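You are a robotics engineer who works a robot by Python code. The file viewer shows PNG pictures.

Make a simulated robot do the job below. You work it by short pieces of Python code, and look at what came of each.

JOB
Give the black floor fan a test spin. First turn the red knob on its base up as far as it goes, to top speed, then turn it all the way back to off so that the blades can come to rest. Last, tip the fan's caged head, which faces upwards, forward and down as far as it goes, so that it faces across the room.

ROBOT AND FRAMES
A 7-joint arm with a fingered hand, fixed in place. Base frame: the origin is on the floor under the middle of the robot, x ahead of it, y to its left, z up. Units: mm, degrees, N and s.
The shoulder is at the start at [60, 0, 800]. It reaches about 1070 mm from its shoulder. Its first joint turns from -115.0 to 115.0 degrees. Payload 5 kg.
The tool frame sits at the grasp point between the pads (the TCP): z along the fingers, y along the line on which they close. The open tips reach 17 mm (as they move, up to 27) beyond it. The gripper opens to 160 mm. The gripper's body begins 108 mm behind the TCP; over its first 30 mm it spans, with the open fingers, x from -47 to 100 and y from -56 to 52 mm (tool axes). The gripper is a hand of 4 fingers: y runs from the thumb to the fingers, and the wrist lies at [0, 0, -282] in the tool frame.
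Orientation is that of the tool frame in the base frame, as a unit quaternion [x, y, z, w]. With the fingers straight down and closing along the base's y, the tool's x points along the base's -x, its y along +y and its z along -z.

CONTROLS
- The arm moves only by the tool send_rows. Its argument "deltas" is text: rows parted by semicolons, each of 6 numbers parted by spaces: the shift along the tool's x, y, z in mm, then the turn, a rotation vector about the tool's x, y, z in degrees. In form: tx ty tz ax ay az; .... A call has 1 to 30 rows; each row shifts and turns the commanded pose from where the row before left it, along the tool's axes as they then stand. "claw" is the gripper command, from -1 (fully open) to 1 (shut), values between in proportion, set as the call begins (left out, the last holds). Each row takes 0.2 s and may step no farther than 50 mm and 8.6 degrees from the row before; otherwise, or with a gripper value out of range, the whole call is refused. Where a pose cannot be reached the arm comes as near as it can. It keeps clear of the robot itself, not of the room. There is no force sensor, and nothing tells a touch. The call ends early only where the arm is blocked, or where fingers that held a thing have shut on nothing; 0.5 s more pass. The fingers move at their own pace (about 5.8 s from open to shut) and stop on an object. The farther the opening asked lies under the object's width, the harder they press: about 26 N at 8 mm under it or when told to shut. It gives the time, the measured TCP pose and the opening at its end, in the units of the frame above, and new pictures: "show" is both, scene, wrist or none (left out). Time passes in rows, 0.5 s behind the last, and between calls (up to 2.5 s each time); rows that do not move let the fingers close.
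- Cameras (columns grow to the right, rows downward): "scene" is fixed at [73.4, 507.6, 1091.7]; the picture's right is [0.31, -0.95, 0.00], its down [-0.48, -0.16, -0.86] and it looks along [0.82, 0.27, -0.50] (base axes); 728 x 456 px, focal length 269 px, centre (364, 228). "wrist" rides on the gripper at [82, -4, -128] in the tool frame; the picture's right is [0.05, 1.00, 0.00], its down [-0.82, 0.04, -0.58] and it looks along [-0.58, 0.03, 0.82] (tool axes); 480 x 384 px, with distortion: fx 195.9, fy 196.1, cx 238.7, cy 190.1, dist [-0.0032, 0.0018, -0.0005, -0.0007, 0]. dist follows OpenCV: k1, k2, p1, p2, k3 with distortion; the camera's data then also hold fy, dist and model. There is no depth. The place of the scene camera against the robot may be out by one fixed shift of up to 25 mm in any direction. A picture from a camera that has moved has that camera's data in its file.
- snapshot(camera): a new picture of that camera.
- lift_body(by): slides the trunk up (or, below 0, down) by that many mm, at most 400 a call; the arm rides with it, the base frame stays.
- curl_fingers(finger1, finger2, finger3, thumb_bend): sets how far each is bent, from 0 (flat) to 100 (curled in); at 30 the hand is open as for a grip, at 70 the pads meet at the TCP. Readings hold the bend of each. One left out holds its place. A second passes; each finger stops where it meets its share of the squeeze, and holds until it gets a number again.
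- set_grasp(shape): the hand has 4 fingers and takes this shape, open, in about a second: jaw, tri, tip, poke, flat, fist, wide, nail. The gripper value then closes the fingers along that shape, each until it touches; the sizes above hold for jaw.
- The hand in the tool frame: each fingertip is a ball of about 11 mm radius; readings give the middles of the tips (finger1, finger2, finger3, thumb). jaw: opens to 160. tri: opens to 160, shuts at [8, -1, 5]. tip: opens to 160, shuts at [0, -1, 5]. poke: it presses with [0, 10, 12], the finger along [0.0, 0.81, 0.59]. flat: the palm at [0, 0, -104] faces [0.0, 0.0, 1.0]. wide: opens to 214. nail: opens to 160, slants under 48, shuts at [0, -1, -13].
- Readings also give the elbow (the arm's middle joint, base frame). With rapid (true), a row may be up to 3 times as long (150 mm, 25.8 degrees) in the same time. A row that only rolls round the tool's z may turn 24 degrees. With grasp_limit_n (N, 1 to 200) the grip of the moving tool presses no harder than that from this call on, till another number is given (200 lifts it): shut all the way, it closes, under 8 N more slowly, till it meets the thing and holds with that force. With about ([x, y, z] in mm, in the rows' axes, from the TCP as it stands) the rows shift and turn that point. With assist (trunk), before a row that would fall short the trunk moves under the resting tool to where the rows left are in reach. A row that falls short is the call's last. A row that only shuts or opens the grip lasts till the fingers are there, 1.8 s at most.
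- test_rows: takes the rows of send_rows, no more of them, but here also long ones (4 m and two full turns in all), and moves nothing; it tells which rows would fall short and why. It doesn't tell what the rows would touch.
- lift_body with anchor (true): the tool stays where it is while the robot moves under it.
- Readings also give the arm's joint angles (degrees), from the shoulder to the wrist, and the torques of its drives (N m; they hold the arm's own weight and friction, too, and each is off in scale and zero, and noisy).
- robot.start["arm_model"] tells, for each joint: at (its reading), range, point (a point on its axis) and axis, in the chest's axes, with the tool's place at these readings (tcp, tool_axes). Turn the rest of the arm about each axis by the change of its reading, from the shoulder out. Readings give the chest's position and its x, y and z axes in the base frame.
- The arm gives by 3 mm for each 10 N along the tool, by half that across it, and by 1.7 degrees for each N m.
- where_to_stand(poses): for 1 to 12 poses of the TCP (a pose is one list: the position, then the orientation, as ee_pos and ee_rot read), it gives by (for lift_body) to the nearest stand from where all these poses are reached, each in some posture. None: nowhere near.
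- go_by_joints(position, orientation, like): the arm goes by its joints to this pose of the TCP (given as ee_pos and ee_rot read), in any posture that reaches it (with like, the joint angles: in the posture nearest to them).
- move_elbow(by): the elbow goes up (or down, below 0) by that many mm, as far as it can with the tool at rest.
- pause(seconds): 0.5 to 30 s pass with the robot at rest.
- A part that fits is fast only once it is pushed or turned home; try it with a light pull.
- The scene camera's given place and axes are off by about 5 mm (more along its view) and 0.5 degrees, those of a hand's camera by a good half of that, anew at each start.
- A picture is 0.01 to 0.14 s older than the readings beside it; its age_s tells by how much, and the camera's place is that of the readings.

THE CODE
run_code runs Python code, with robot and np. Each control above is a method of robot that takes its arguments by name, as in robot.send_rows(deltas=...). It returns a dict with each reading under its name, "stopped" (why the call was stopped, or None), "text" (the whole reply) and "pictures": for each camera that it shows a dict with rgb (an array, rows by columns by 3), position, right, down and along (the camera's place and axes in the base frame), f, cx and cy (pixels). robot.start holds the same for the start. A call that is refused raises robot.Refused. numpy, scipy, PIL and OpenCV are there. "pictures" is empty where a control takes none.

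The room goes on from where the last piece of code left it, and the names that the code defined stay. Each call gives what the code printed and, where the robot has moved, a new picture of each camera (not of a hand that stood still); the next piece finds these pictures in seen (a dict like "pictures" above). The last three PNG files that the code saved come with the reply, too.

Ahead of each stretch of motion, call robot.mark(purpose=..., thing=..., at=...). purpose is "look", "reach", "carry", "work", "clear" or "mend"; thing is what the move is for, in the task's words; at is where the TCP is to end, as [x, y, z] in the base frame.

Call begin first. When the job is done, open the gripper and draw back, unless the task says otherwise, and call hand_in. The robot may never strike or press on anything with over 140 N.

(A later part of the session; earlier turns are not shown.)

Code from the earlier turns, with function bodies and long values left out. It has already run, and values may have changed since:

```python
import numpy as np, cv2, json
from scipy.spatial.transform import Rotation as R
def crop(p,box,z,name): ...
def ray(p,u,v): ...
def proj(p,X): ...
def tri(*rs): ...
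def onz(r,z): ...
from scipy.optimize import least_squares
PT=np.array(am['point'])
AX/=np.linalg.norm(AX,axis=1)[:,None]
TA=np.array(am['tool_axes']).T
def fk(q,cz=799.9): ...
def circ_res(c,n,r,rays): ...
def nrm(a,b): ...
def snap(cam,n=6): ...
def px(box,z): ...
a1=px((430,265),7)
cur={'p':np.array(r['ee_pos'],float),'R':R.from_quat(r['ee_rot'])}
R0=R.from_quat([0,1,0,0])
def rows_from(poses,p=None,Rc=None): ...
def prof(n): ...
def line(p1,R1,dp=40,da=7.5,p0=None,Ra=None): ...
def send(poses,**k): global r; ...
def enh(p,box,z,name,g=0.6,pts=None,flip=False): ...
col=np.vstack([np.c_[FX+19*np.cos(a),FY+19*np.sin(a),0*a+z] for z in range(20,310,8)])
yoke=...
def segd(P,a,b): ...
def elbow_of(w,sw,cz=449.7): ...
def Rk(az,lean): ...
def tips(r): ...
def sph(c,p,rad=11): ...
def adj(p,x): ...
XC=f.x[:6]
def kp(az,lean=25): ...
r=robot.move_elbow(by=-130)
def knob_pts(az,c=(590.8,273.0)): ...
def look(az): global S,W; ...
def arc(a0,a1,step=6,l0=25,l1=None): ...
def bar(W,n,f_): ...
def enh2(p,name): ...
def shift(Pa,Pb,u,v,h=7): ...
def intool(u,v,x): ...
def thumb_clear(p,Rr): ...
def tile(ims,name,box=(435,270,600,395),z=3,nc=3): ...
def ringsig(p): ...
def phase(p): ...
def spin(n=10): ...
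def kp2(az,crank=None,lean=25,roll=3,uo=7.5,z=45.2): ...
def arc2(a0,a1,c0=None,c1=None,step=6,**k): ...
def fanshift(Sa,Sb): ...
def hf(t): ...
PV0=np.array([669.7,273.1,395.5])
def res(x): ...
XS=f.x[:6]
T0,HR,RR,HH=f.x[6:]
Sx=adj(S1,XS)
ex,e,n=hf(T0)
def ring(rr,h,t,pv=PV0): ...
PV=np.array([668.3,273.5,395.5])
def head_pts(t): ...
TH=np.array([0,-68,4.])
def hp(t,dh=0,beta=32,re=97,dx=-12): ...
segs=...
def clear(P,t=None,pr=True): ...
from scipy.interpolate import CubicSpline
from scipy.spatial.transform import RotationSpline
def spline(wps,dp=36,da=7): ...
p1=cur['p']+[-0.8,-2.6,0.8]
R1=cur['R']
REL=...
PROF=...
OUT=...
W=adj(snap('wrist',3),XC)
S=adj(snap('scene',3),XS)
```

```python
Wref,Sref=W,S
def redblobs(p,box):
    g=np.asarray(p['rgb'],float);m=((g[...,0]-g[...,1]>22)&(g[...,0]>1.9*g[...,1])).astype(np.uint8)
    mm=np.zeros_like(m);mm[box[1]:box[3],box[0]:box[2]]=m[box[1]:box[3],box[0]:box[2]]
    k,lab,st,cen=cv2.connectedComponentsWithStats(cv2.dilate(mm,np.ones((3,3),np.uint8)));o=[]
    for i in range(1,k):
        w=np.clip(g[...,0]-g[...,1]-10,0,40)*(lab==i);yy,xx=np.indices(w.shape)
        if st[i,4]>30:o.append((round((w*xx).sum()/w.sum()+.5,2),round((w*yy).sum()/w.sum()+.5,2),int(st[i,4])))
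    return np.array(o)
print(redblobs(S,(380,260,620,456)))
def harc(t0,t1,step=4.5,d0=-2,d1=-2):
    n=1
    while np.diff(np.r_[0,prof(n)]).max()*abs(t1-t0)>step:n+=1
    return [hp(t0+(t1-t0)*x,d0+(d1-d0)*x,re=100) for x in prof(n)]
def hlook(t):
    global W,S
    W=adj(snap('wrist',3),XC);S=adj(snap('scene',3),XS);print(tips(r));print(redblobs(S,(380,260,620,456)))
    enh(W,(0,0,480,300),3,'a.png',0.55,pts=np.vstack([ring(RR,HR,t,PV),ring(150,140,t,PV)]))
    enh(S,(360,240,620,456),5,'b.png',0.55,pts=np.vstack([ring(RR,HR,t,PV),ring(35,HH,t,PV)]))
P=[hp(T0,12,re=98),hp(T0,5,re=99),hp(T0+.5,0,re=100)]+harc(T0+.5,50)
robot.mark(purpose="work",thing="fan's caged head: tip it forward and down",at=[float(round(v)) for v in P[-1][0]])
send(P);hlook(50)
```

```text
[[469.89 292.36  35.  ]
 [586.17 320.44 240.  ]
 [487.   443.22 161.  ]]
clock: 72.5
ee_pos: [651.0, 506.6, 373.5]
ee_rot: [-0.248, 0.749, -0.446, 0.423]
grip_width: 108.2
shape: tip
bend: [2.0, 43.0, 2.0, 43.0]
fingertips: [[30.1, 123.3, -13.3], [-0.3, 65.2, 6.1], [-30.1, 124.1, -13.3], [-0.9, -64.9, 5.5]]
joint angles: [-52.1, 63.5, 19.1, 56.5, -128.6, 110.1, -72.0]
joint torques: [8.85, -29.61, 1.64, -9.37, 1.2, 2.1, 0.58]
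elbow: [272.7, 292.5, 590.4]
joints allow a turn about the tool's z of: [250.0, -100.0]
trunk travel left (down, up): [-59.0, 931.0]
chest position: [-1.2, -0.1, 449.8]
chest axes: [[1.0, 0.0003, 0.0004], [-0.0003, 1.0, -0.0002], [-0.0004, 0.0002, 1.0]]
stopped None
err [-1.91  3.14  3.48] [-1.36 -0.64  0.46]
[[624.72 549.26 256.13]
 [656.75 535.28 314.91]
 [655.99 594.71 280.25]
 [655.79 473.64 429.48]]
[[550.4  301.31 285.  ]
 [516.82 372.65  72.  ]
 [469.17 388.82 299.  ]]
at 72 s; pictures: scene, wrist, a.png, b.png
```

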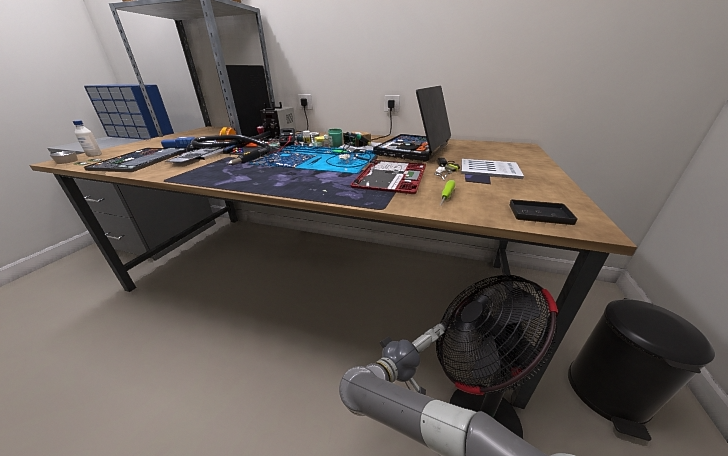

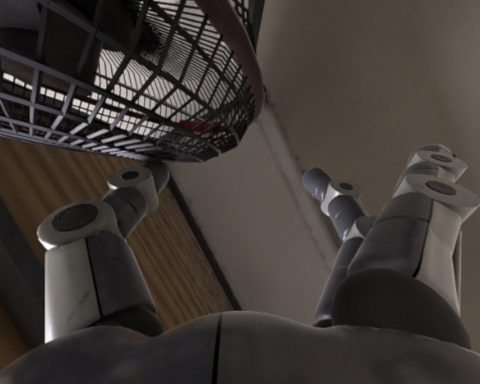

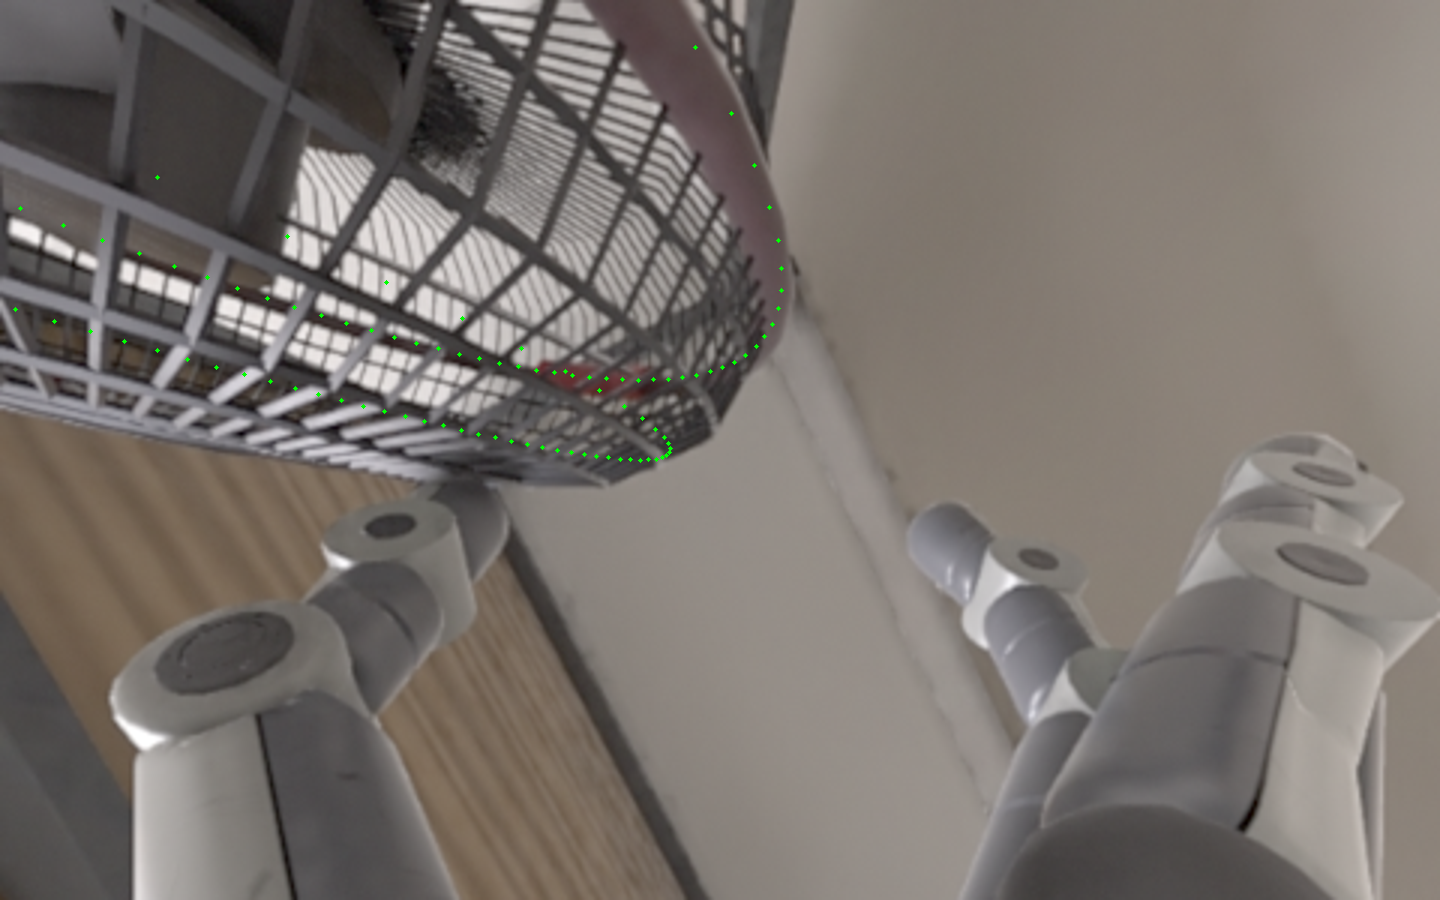

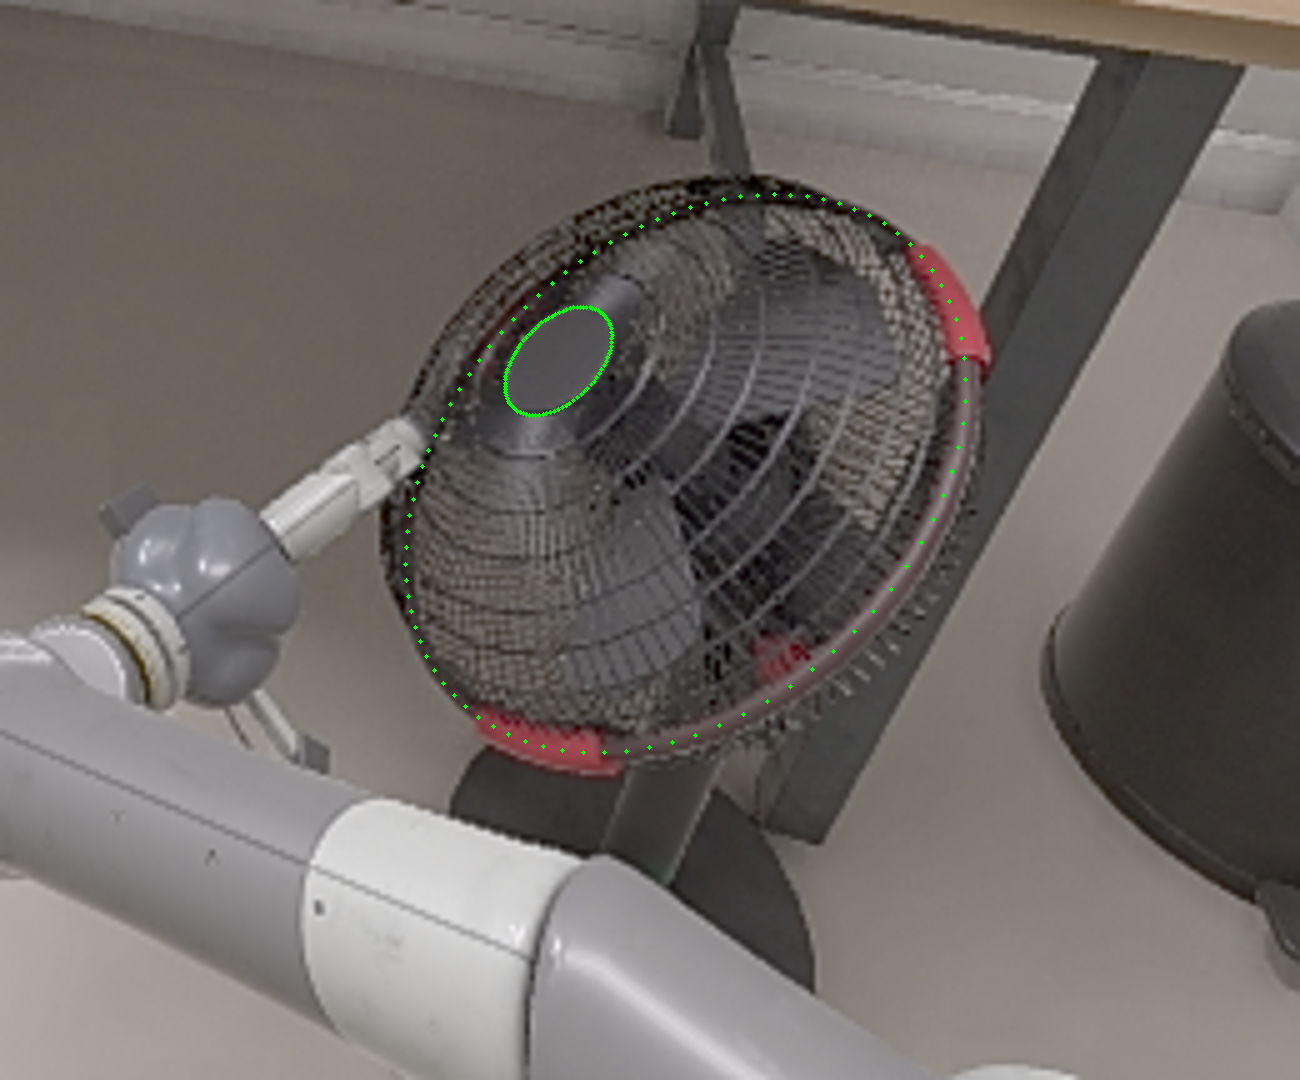

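```python
P=harc(50,72,d0=-1,d1=1.5)
robot.mark(purpose="work",thing="fan's caged head: tip it forward and down",at=[float(round(v)) for v in P[-1][0]])
S50=S
send(P);hlook(71)
```

```text
clock: 74.4
ee_pos: [651.6, 483.7, 287.7]
ee_rot: [-0.32, 0.653, -0.579, 0.368]
grip_width: 109.9
shape: tip
bend: [2.0, 43.0, 2.0, 42.0]
fingertips: [[30.1, 123.3, -13.3], [-0.3, 65.2, 6.1], [-30.1, 124.1, -13.3], [0.2, -68.3, 3.7]]
joint angles: [-56.8, 75.6, 8.9, 51.8, -131.8, 114.6, -84.3]
joint torques: [5.41, -32.18, 0.27, -9.0, 0.52, 1.78, 0.42]
elbow: [269.3, 326.0, 511.0]
joints allow a turn about the tool's z of: [260.0, -90.0]
trunk travel left (down, up): [-59.0, 931.0]
chest position: [-1.0, -0.1, 450.0]
chest axes: [[1.0, 0.0, 0.0002], [0.0, 1.0, -0.0003], [-0.0002, 0.0003, 1.0]]
stopped None
err [-1.31  3.2   0.89] [-0.86 -0.52  0.33]
[[625.51 480.53 162.82]
 [657.49 488.88 222.69]
 [657.07 531.47 168.65]
 [654.08 473.12 355.23]]
[[517.38 295.29 279.  ]
 [517.99 372.77 168.  ]
 [467.21 399.41 171.  ]
 [487.1  443.25 160.  ]]
at 74 s; pictures: scene, wrist, a.png, b.png
```

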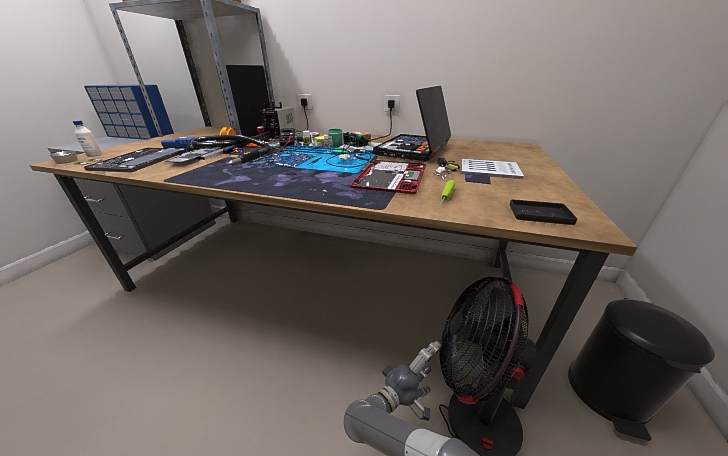

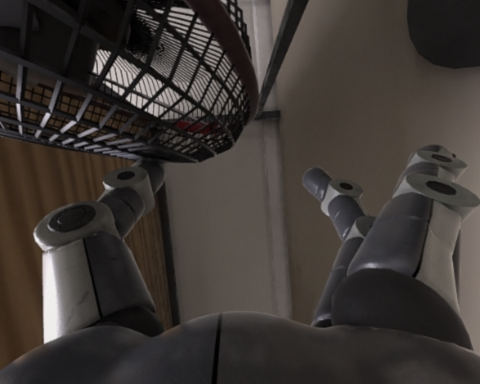

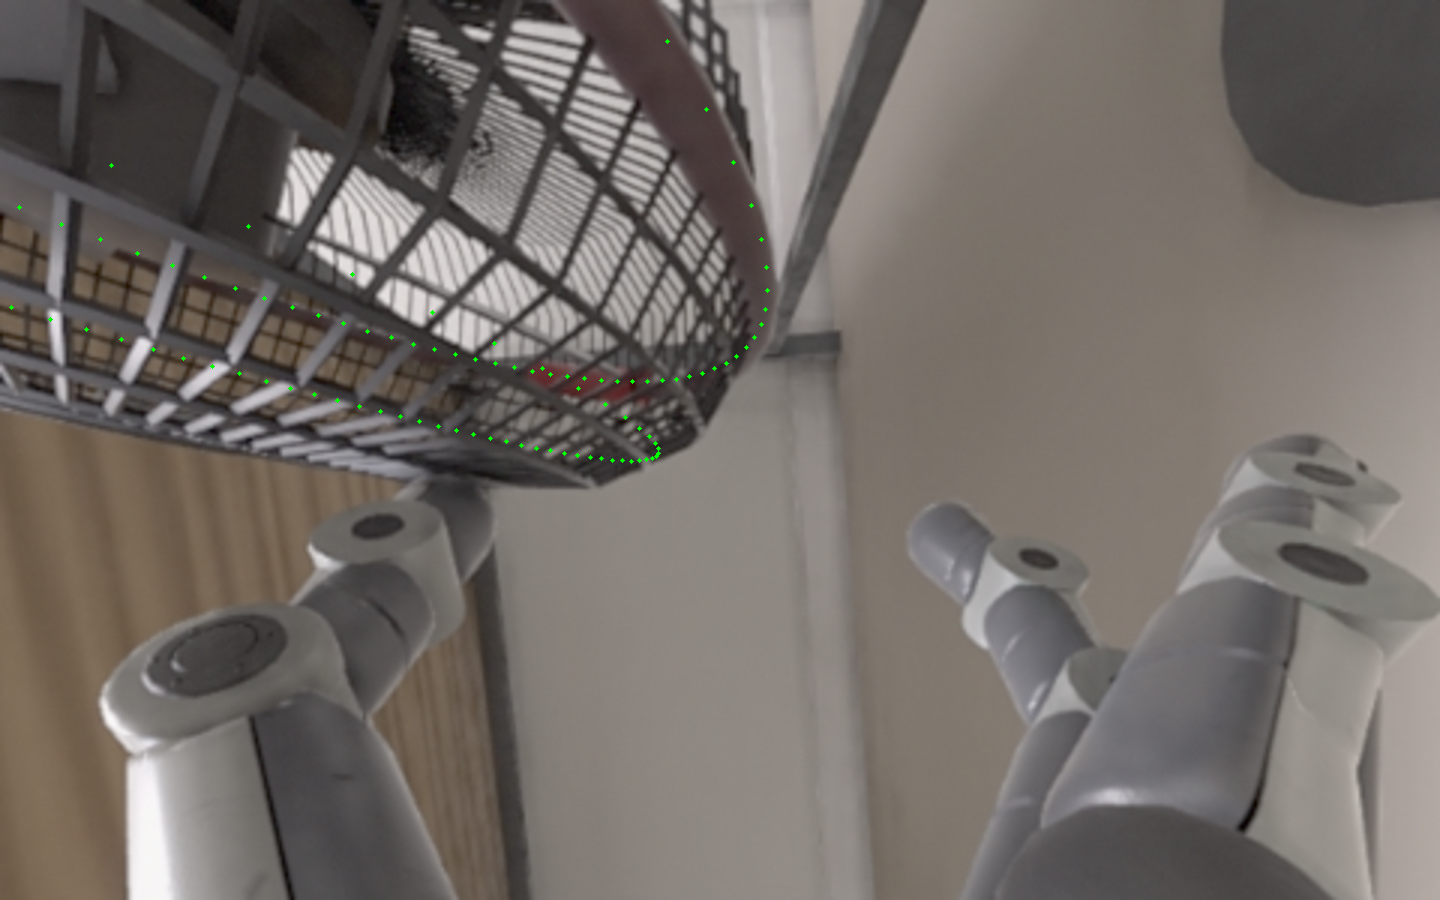

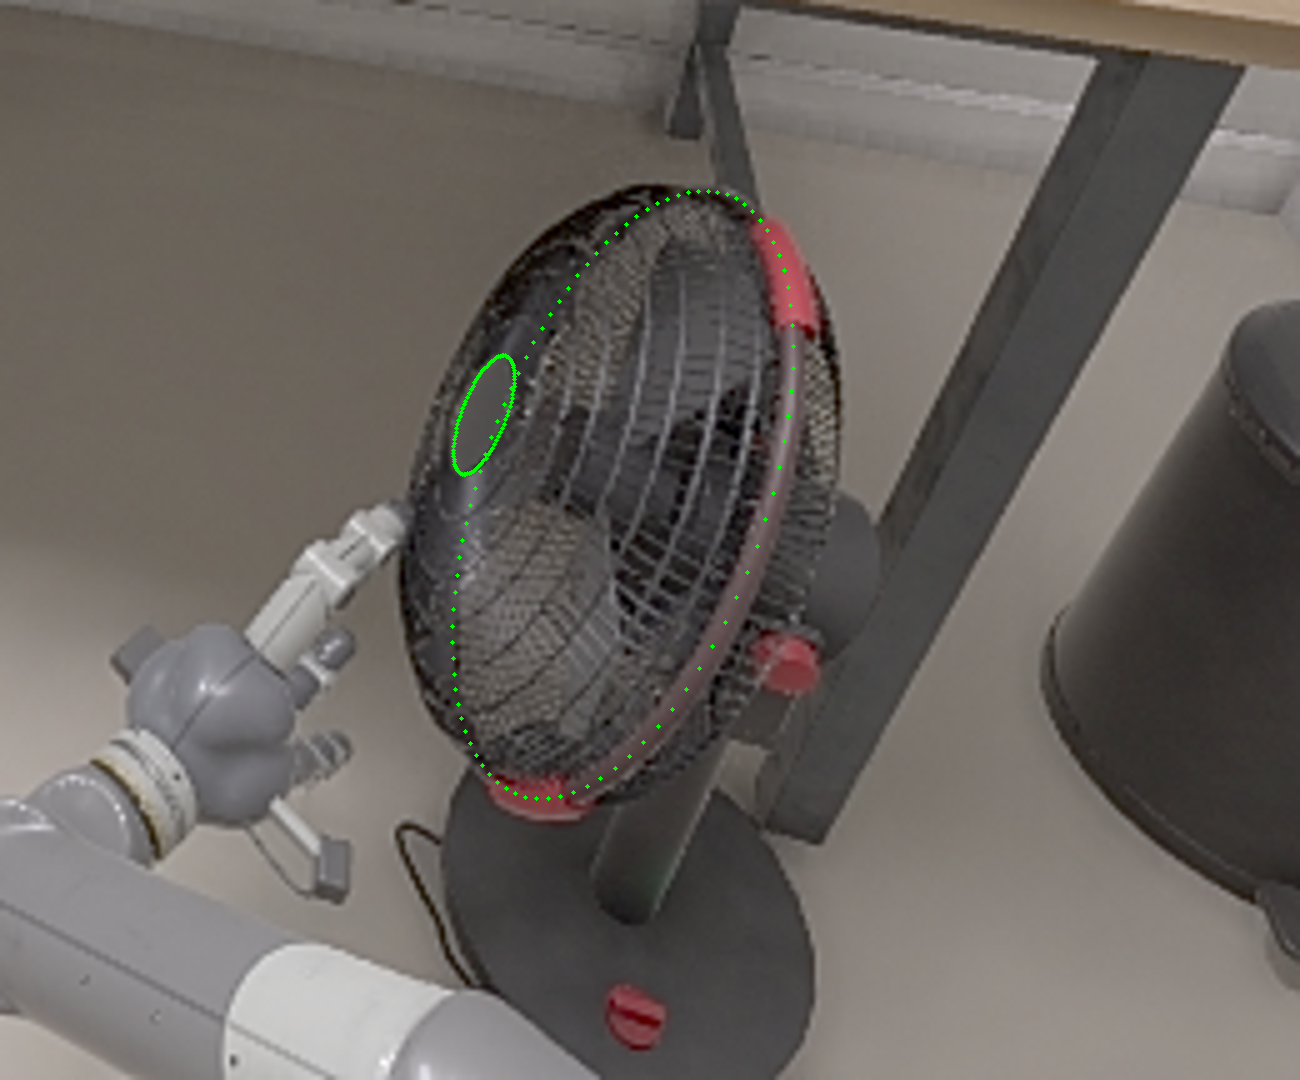

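```python
def clip_pt(t,ph,dy=0):
    ex,e,n=hf(t);return PV+[0,dy,0]+HR*n+(RR+1)*(np.cos(np.radians(ph))*ex+np.sin(np.radians(ph))*e)
def tilt_of(uv,dy=0):
    return least_squares(lambda x:proj(S,clip_pt(x[0],x[1],dy))[0]-uv,[60,278]).x
for uv in [(586.17,320.44),(550.4,301.3),(517.38,295.29)]:print(tilt_of(np.array(uv)))
def state(S):
    b=redblobs(S,(380,260,620,456));top=b[np.argmin(b[:,1]+1000*(b[:,2]<120))]
    cap=b[np.argmin(np.hypot(b[:,0]-518,b[:,1]-372.7))];kn=b[np.argmin(np.hypot(b[:,0]-487,b[:,1]-443))]
    return tilt_of(top[:2]),cap,kn
tc=72;last=state(S)[0][0];S72,W72=S,W
for t1 in (83,93):
    P=harc(tc,t1,step=3,d0=1.5,d1=1.5)
    robot.mark(purpose="work",thing="fan's caged head: tip it forward and down",at=[float(round(v)) for v in P[-1][0]])
    send(P);hlook(t1-1);st=state(S);print('STATE',t1,st)
    ok=st[0][0]-last>(t1-tc)-2 and st[1][0]<519.3;tc=t1;last=st[0][0]
    if not ok:break
```

```text
[ 23.08 270.7 ]
[ 50.33 270.45]
[ 71.04 270.25]
clock: 76.1
ee_pos: [651.4, 463.5, 254.3]
ee_rot: [0.362, -0.585, 0.643, -0.336]
grip_width: 110.6
shape: tip
bend: [2.0, 43.0, 2.0, 42.0]
fingertips: [[30.1, 123.3, -13.3], [-0.3, 65.2, 6.1], [-30.1, 124.1, -13.3], [-0.2, -71.9, 3.8]]
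joint angles: [-58.4, 79.8, 3.3, 53.7, -132.9, 115.2, -89.0]
joint torques: [11.9, -27.39, -1.85, -6.79, 4.38, 4.48, 0.93]
elbow: [259.2, 332.1, 479.0]
joints allow a turn about the tool's z of: [270.0, -90.0]
trunk travel left (down, up): [-59.0, 931.0]
chest position: [-1.1, -0.1, 450.0]
chest axes: [[1.0, 0.0006, 0.0004], [-0.0006, 1.0, -0.0003], [-0.0004, 0.0003, 1.0]]
stopped None
err [-1.51  7.54  4.99] [-2.13 -0.4   1.24]
[[625.62 433.48 132.97]
 [657.35 454.82 189.67]
 [656.45 484.94 127.81]
 [654.15 468.16 326.1 ]]
[[510.39 295.12 283.  ]
 [517.82 372.65 170.  ]
 [468.26 402.18 147.  ]
 [487.28 443.31 157.  ]]
STATE 83 (array([ 75.46, 270.14]), array([517.82, 372.65, 170.  ]), array([487.28, 443.31, 157.  ]))
at 76 s; pictures: scene, wrist, a.png, b.png
```

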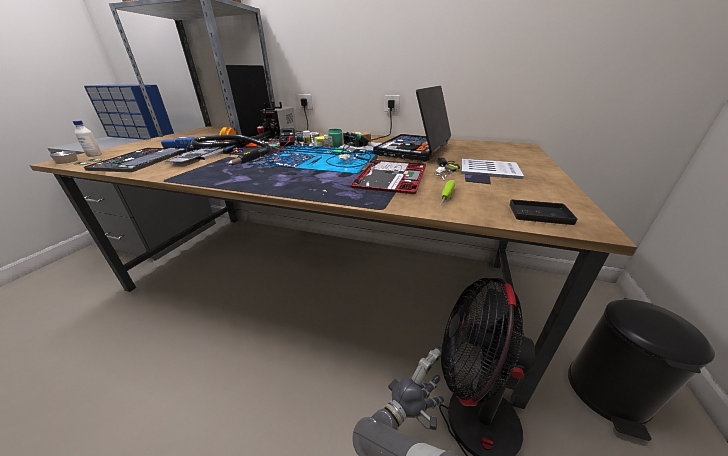

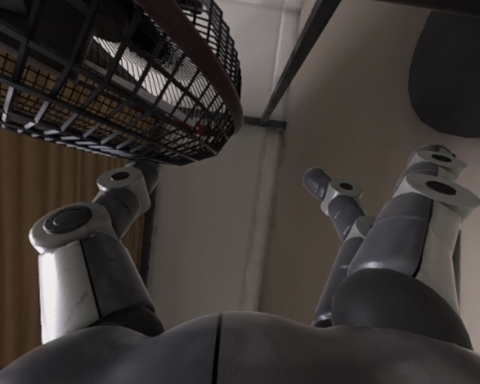

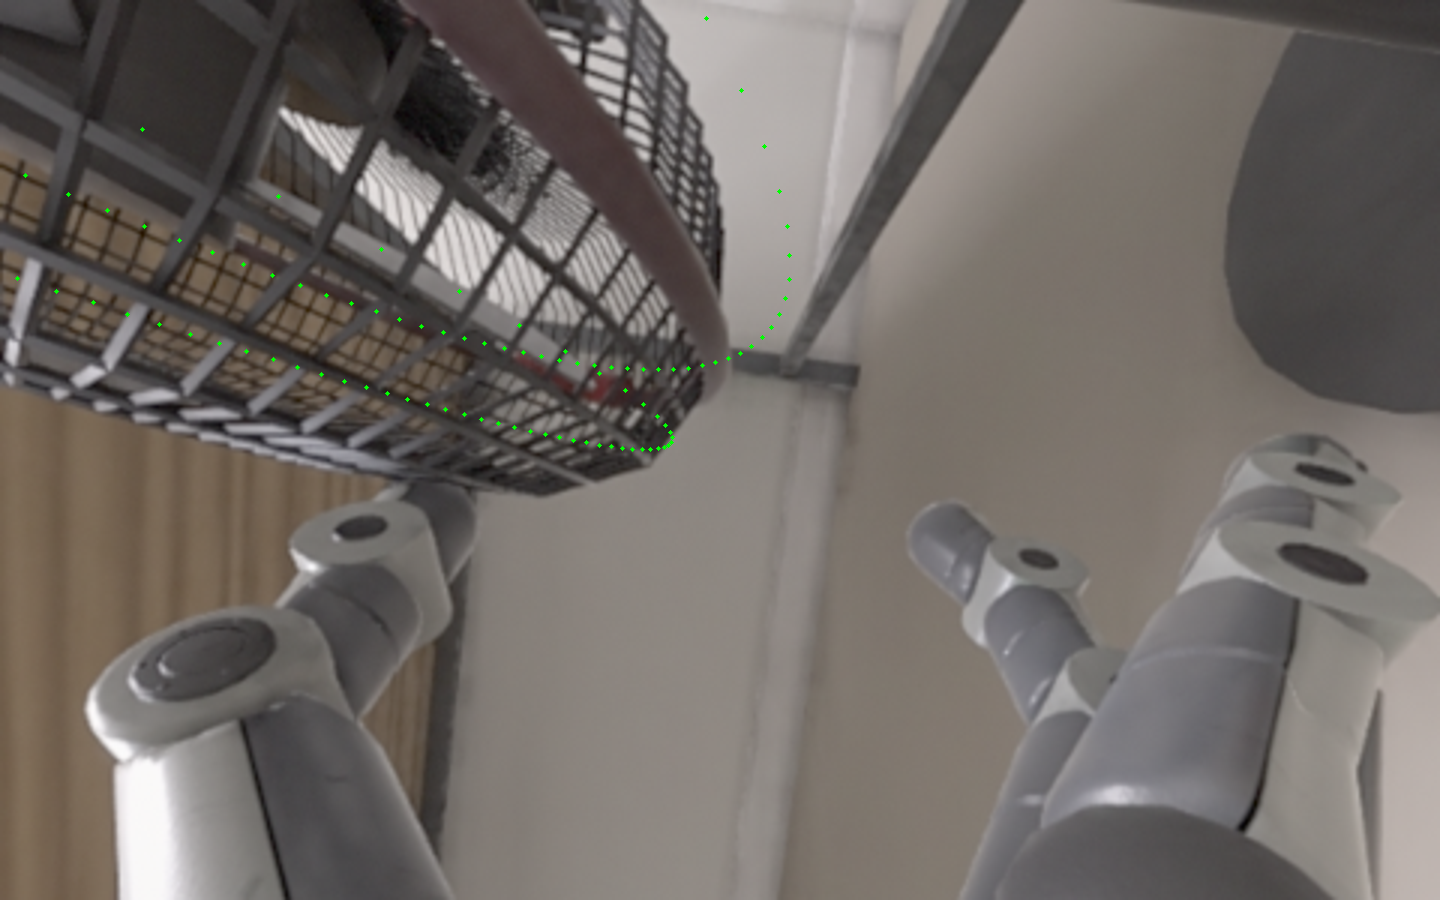

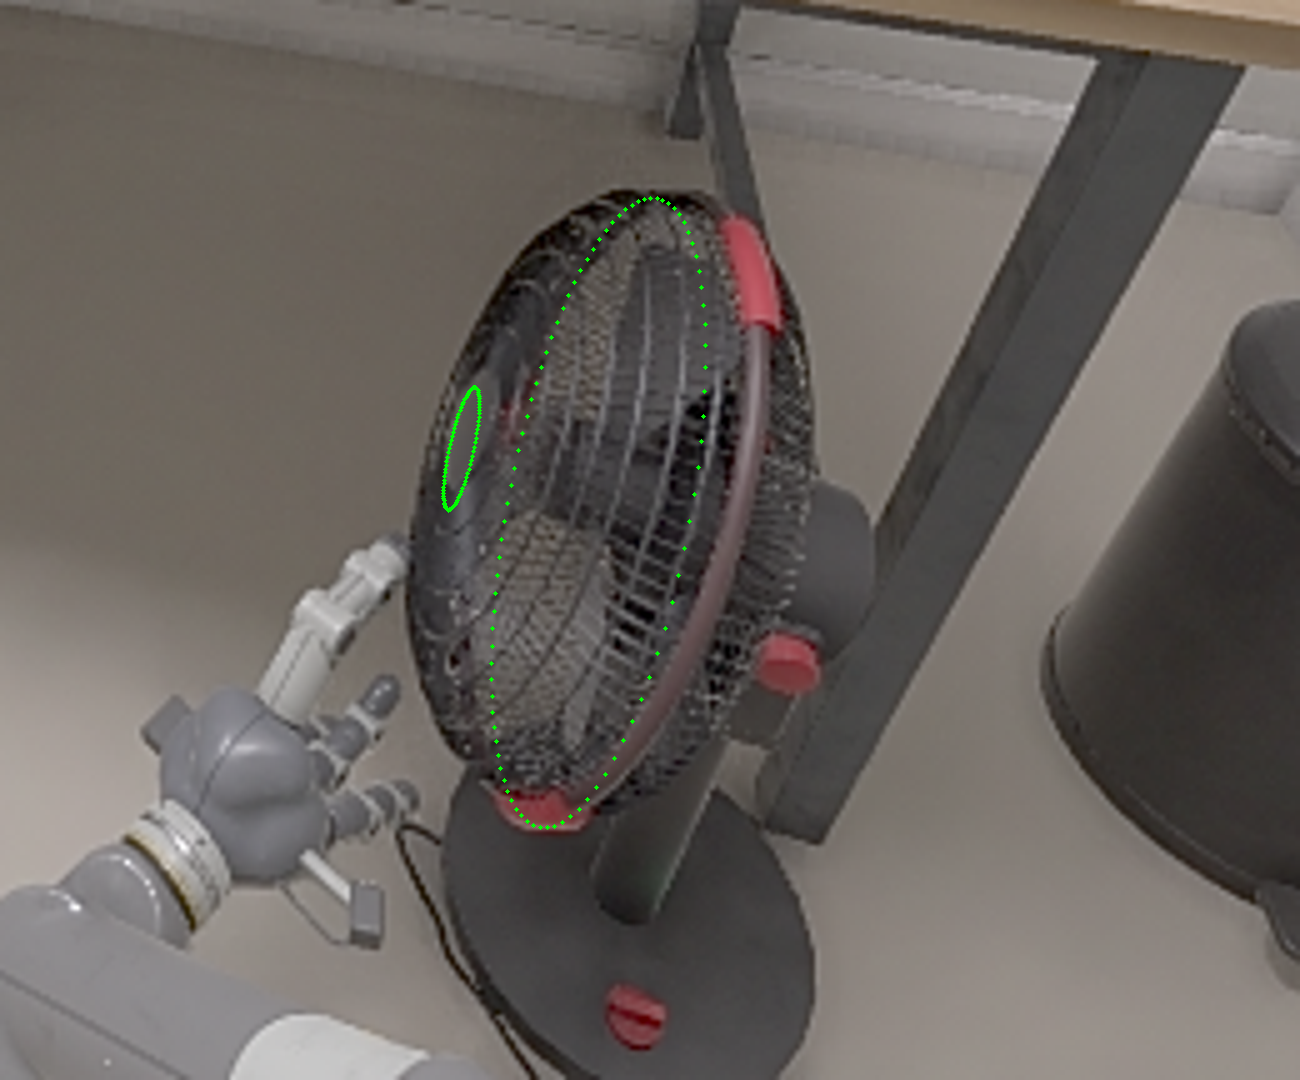

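```python
def jac(q,cz,pt):
    p,Rm,pts,Ts=fk(q,cz);return np.array([np.cross(Ts[i][0]@AX[i],pt-pts[i])/1000 for i in range(7)])
def greg(q):
    p,Rm,pts,Ts=fk(q,450);cols=[]
    for link,vec in [(2,PT[3]-PT[1]),(4,PT[5]-PT[3]),(6,TA[:,2]),(6,TA[:,0]),(5,AX[5])]:
        v=Ts[link][0]@(vec/np.linalg.norm(vec));cols.append([(np.cross(Ts[i][0]@AX[i],v)[2] if i<=link else 0) for i in range(7)])
    return np.c_[np.array(cols).T,np.eye(7)]
free=[([-51.1,23.6,12.7,100.2,-24.3,66.7,-42.1],[-0.49,-22.28,2.35,-11.22,0.26,-0.06,-0.08]),([-67.4,9.4,-2.2,145.0,-109.5,55.6,43.5],[0.72,-12.7,0.74,-7.9,-0.93,1.33,-0.04]),([1.2,48.6,20.3,109.4,-146.3,-14.1,5.6],[-0.28,-25.19,6.45,-6.19,0.37,0.08,-0.12]),([-62.5,76.3,-57.8,105.2,-48.2,-78.6,-9.5],[0.34,-24.37,-12.54,-3.91,1.19,-0.31,-0.15]),([-61.7,72.8,-59.4,113.1,-38.9,-91.3,-23.5],[0.12,-22.96,-12.21,-2.69,1.18,-0.45,0.1]),([-38.0,45.8,36.6,67.7,-121.6,100.9,-53.0],[1.16,-29.88,6.42,-10.61,-2.5,-0.59,-0.01])]
gp=np.linalg.lstsq(np.vstack([greg(q) for q,_ in free]),np.hstack([t for _,t in free]),rcond=None)[0]
for q,tq,pt in [([-52.1,63.5,19.1,56.5,-128.6,110.1,-72.0],[8.85,-29.61,1.64,-9.37,1.2,2.1,0.58],[656,462,424]),([-56.8,75.6,8.9,51.8,-131.8,114.6,-84.3],[5.41,-32.18,0.27,-9.0,0.52,1.78,0.42],[654,460,354]),(r['joint angles'],r['joint torques'],[654,455,327])]:
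    pt=np.array(pt,float);F=np.linalg.lstsq(jac(q,450,pt),np.array(tq)-greg(q)@gp,rcond=None)[0];print(F,'hinge torque',np.cross((pt-PV)/1000,F)[0].round(2))
print(state(adj(snap('scene',3),XS)))
```

```text
[  0.37 -13.1   -5.49] hinge torque -0.66
[ -2.6  -10.34  -1.25] hinge torque -0.66
[ -2.   -21.08  -4.67] hinge torque -2.29
(array([ 75.46, 270.14]), array([517.81, 372.63, 171.  ]), array([487.3 , 443.29, 158.  ]))
at 76 s; pictures: none, as the robot has not moved
```

```python
p0=cur['p'];Rc=cur['R']
P=[(p0+np.array(d,float),Rc) for d in [(-1,5,2),(-2,12,4),(-6,24,7),(-18,41,12),(-38,57,18),(-63,70,24),(-90,79,30),(-112,84,35),(-126,87,38),(-131,88,39)]]
robot.mark(purpose="clear",thing="fan's caged head",at=[float(round(v)) for v in P[-1][0]])
send(P,claw=-1);hlook(75.3);print(state(S));clear([P[-1]],75)
enh(S,(470,428,505,456),30,'c.png',0.6,pts=knob_pts(269.3,(588.5,274.3))[:18])
enh(W,(0,0,480,384),3,'a.png',0.55,pts=np.vstack([ring(RR,HR,75.3,PV),knob_pts(269.3,(588.5,274.3))[:18]]))
```

```text
clock: 78.5
ee_pos: [522.6, 544.3, 287.6]
ee_rot: [0.353, -0.602, 0.634, -0.334]
grip_width: 160.3
shape: tip
bend: [2.0, 30.0, 2.0, 30.0]
fingertips: [[30.1, 123.3, -13.3], [0.3, 89.8, 7.3], [-30.1, 124.1, -13.3], [0.3, -92.8, 5.3]]
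joint angles: [-71.2, 79.4, 2.3, 47.0, -131.5, 129.3, -102.0]
joint torques: [0.34, -34.62, -1.31, -10.61, -2.05, -0.25, -0.07]
elbow: [186.4, 364.8, 481.0]
joints allow a turn about the tool's z of: [280.0, -70.0]
trunk travel left (down, up): [-59.0, 931.0]
chest position: [-0.6, -0.6, 450.5]
chest axes: [[1.0, 0.0, 0.0], [0.0, 1.0, -0.0003], [0.0, 0.0003, 1.0]]
stopped None
err [ 0.69  0.34 -0.71] [-0.01  0.09  0.13]
[[495.23 519.3  165.49]
 [528.51 535.48 198.13]
 [527.01 570.31 161.95]
 [527.08 546.13 380.43]]
[[510.36 295.11 283.  ]
 [517.8  372.61 172.  ]
 [468.26 402.2  143.  ]
 [487.23 443.35 161.  ]]
(array([ 75.48, 270.16]), array([517.8 , 372.61, 172.  ]), array([487.23, 443.35, 161.  ]))
[522. 544. 288.] [283. 693. 280.] D 748 fore [246, 296] hand [101, 140, 120, 161, 178, 183, 176]
at 79 s; pictures: scene, wrist, b.png, c.png, a.png
```

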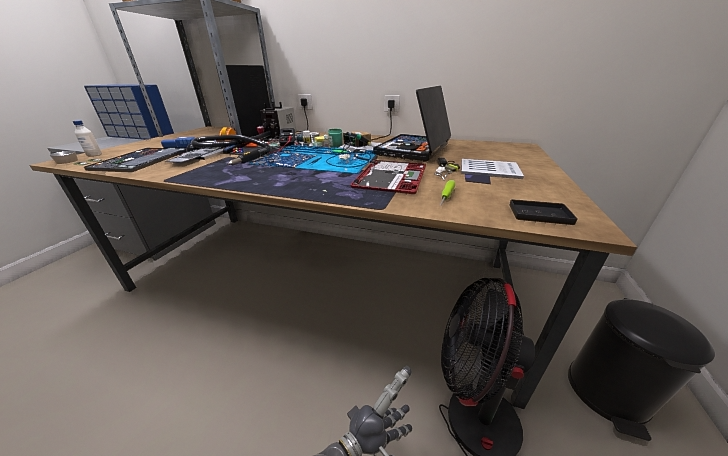

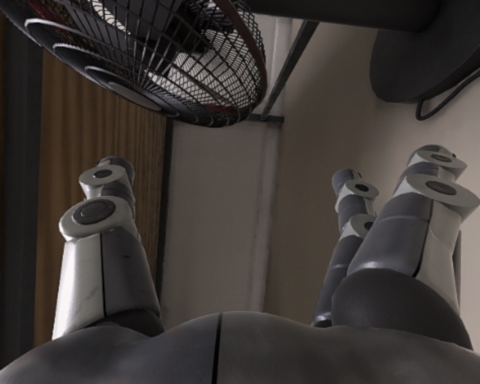

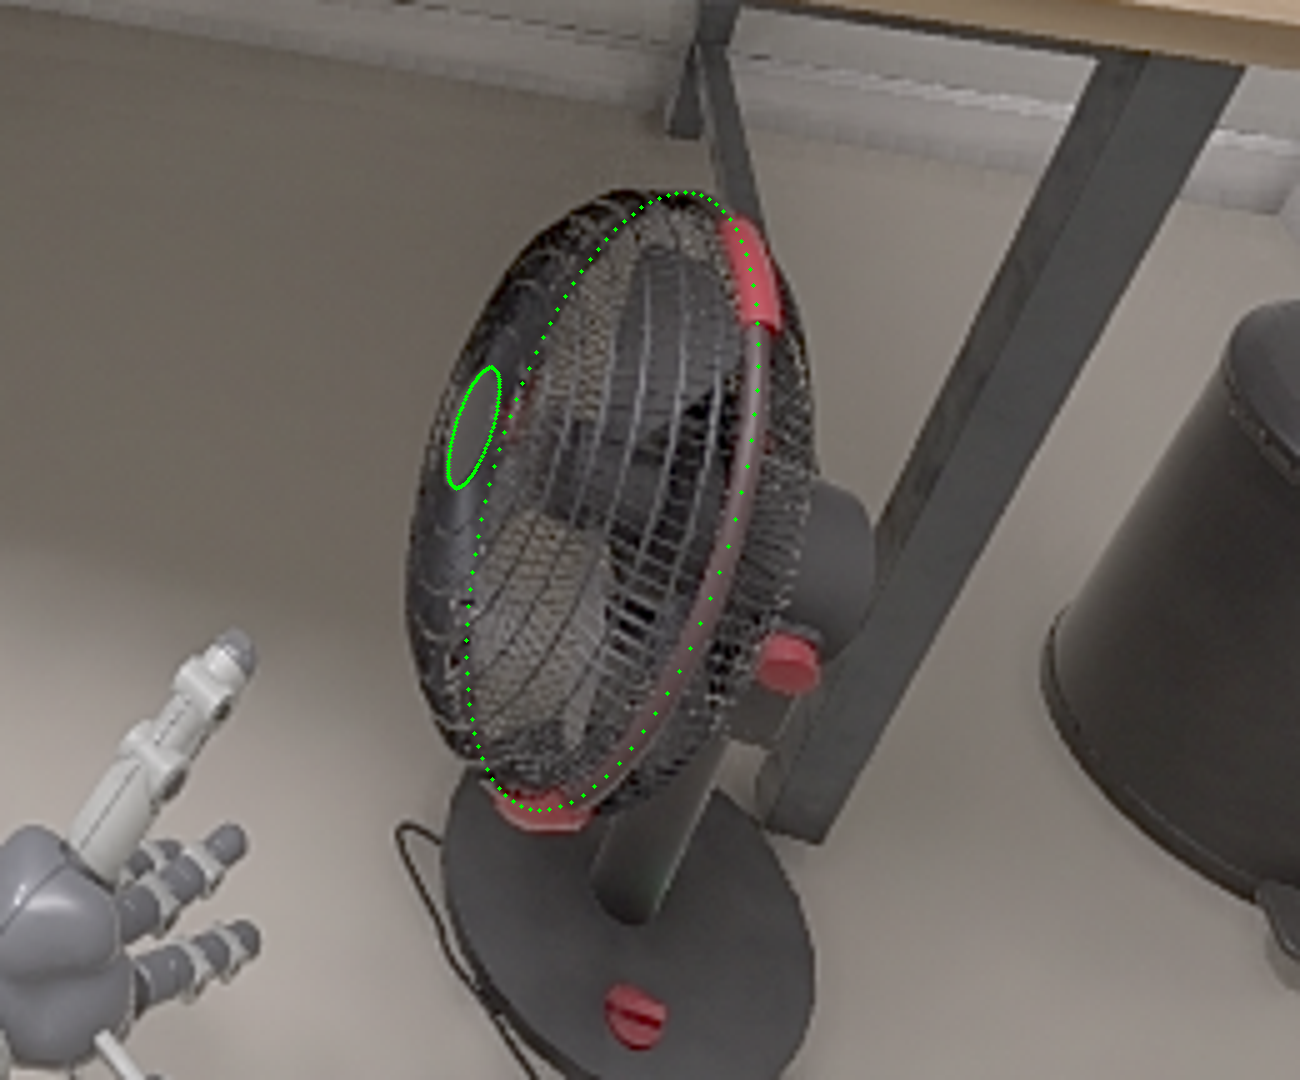

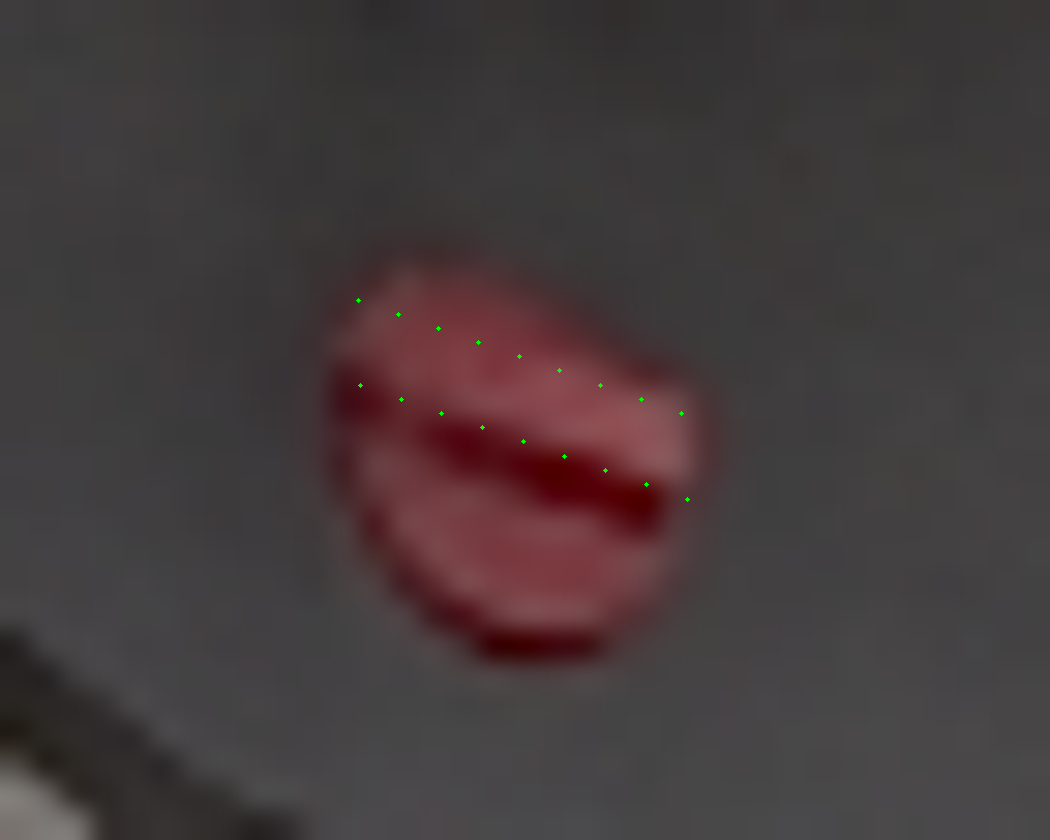

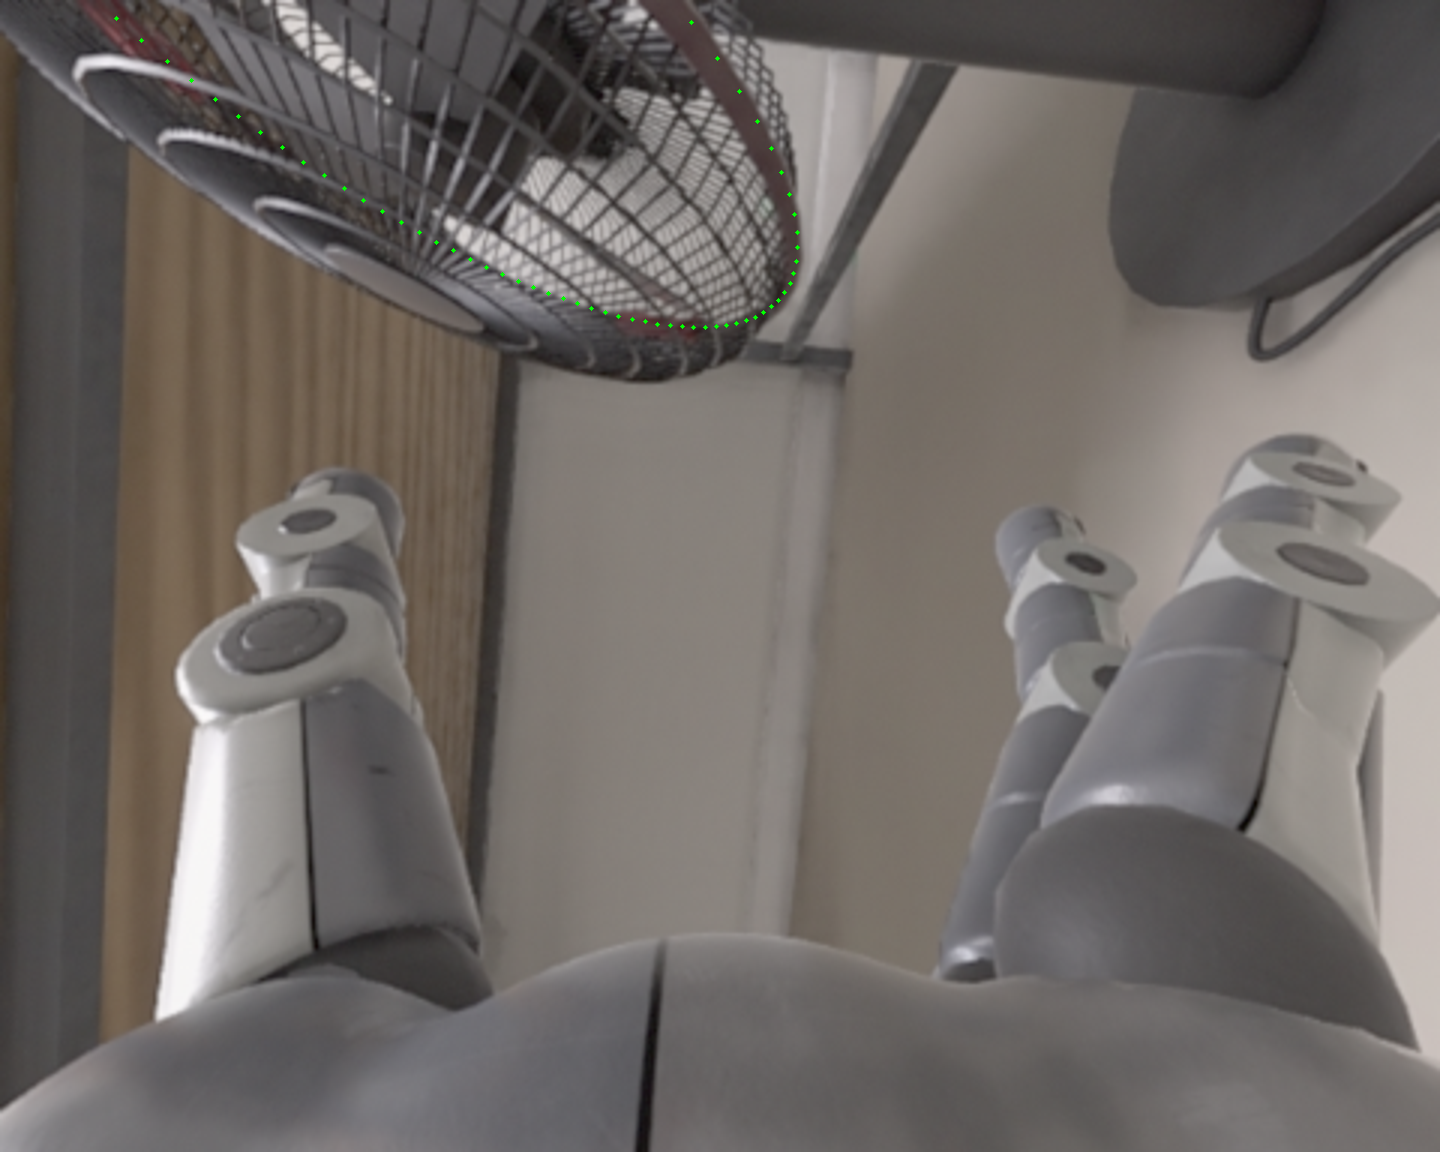

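Request:
hand_in()

```text
Handed in.
```

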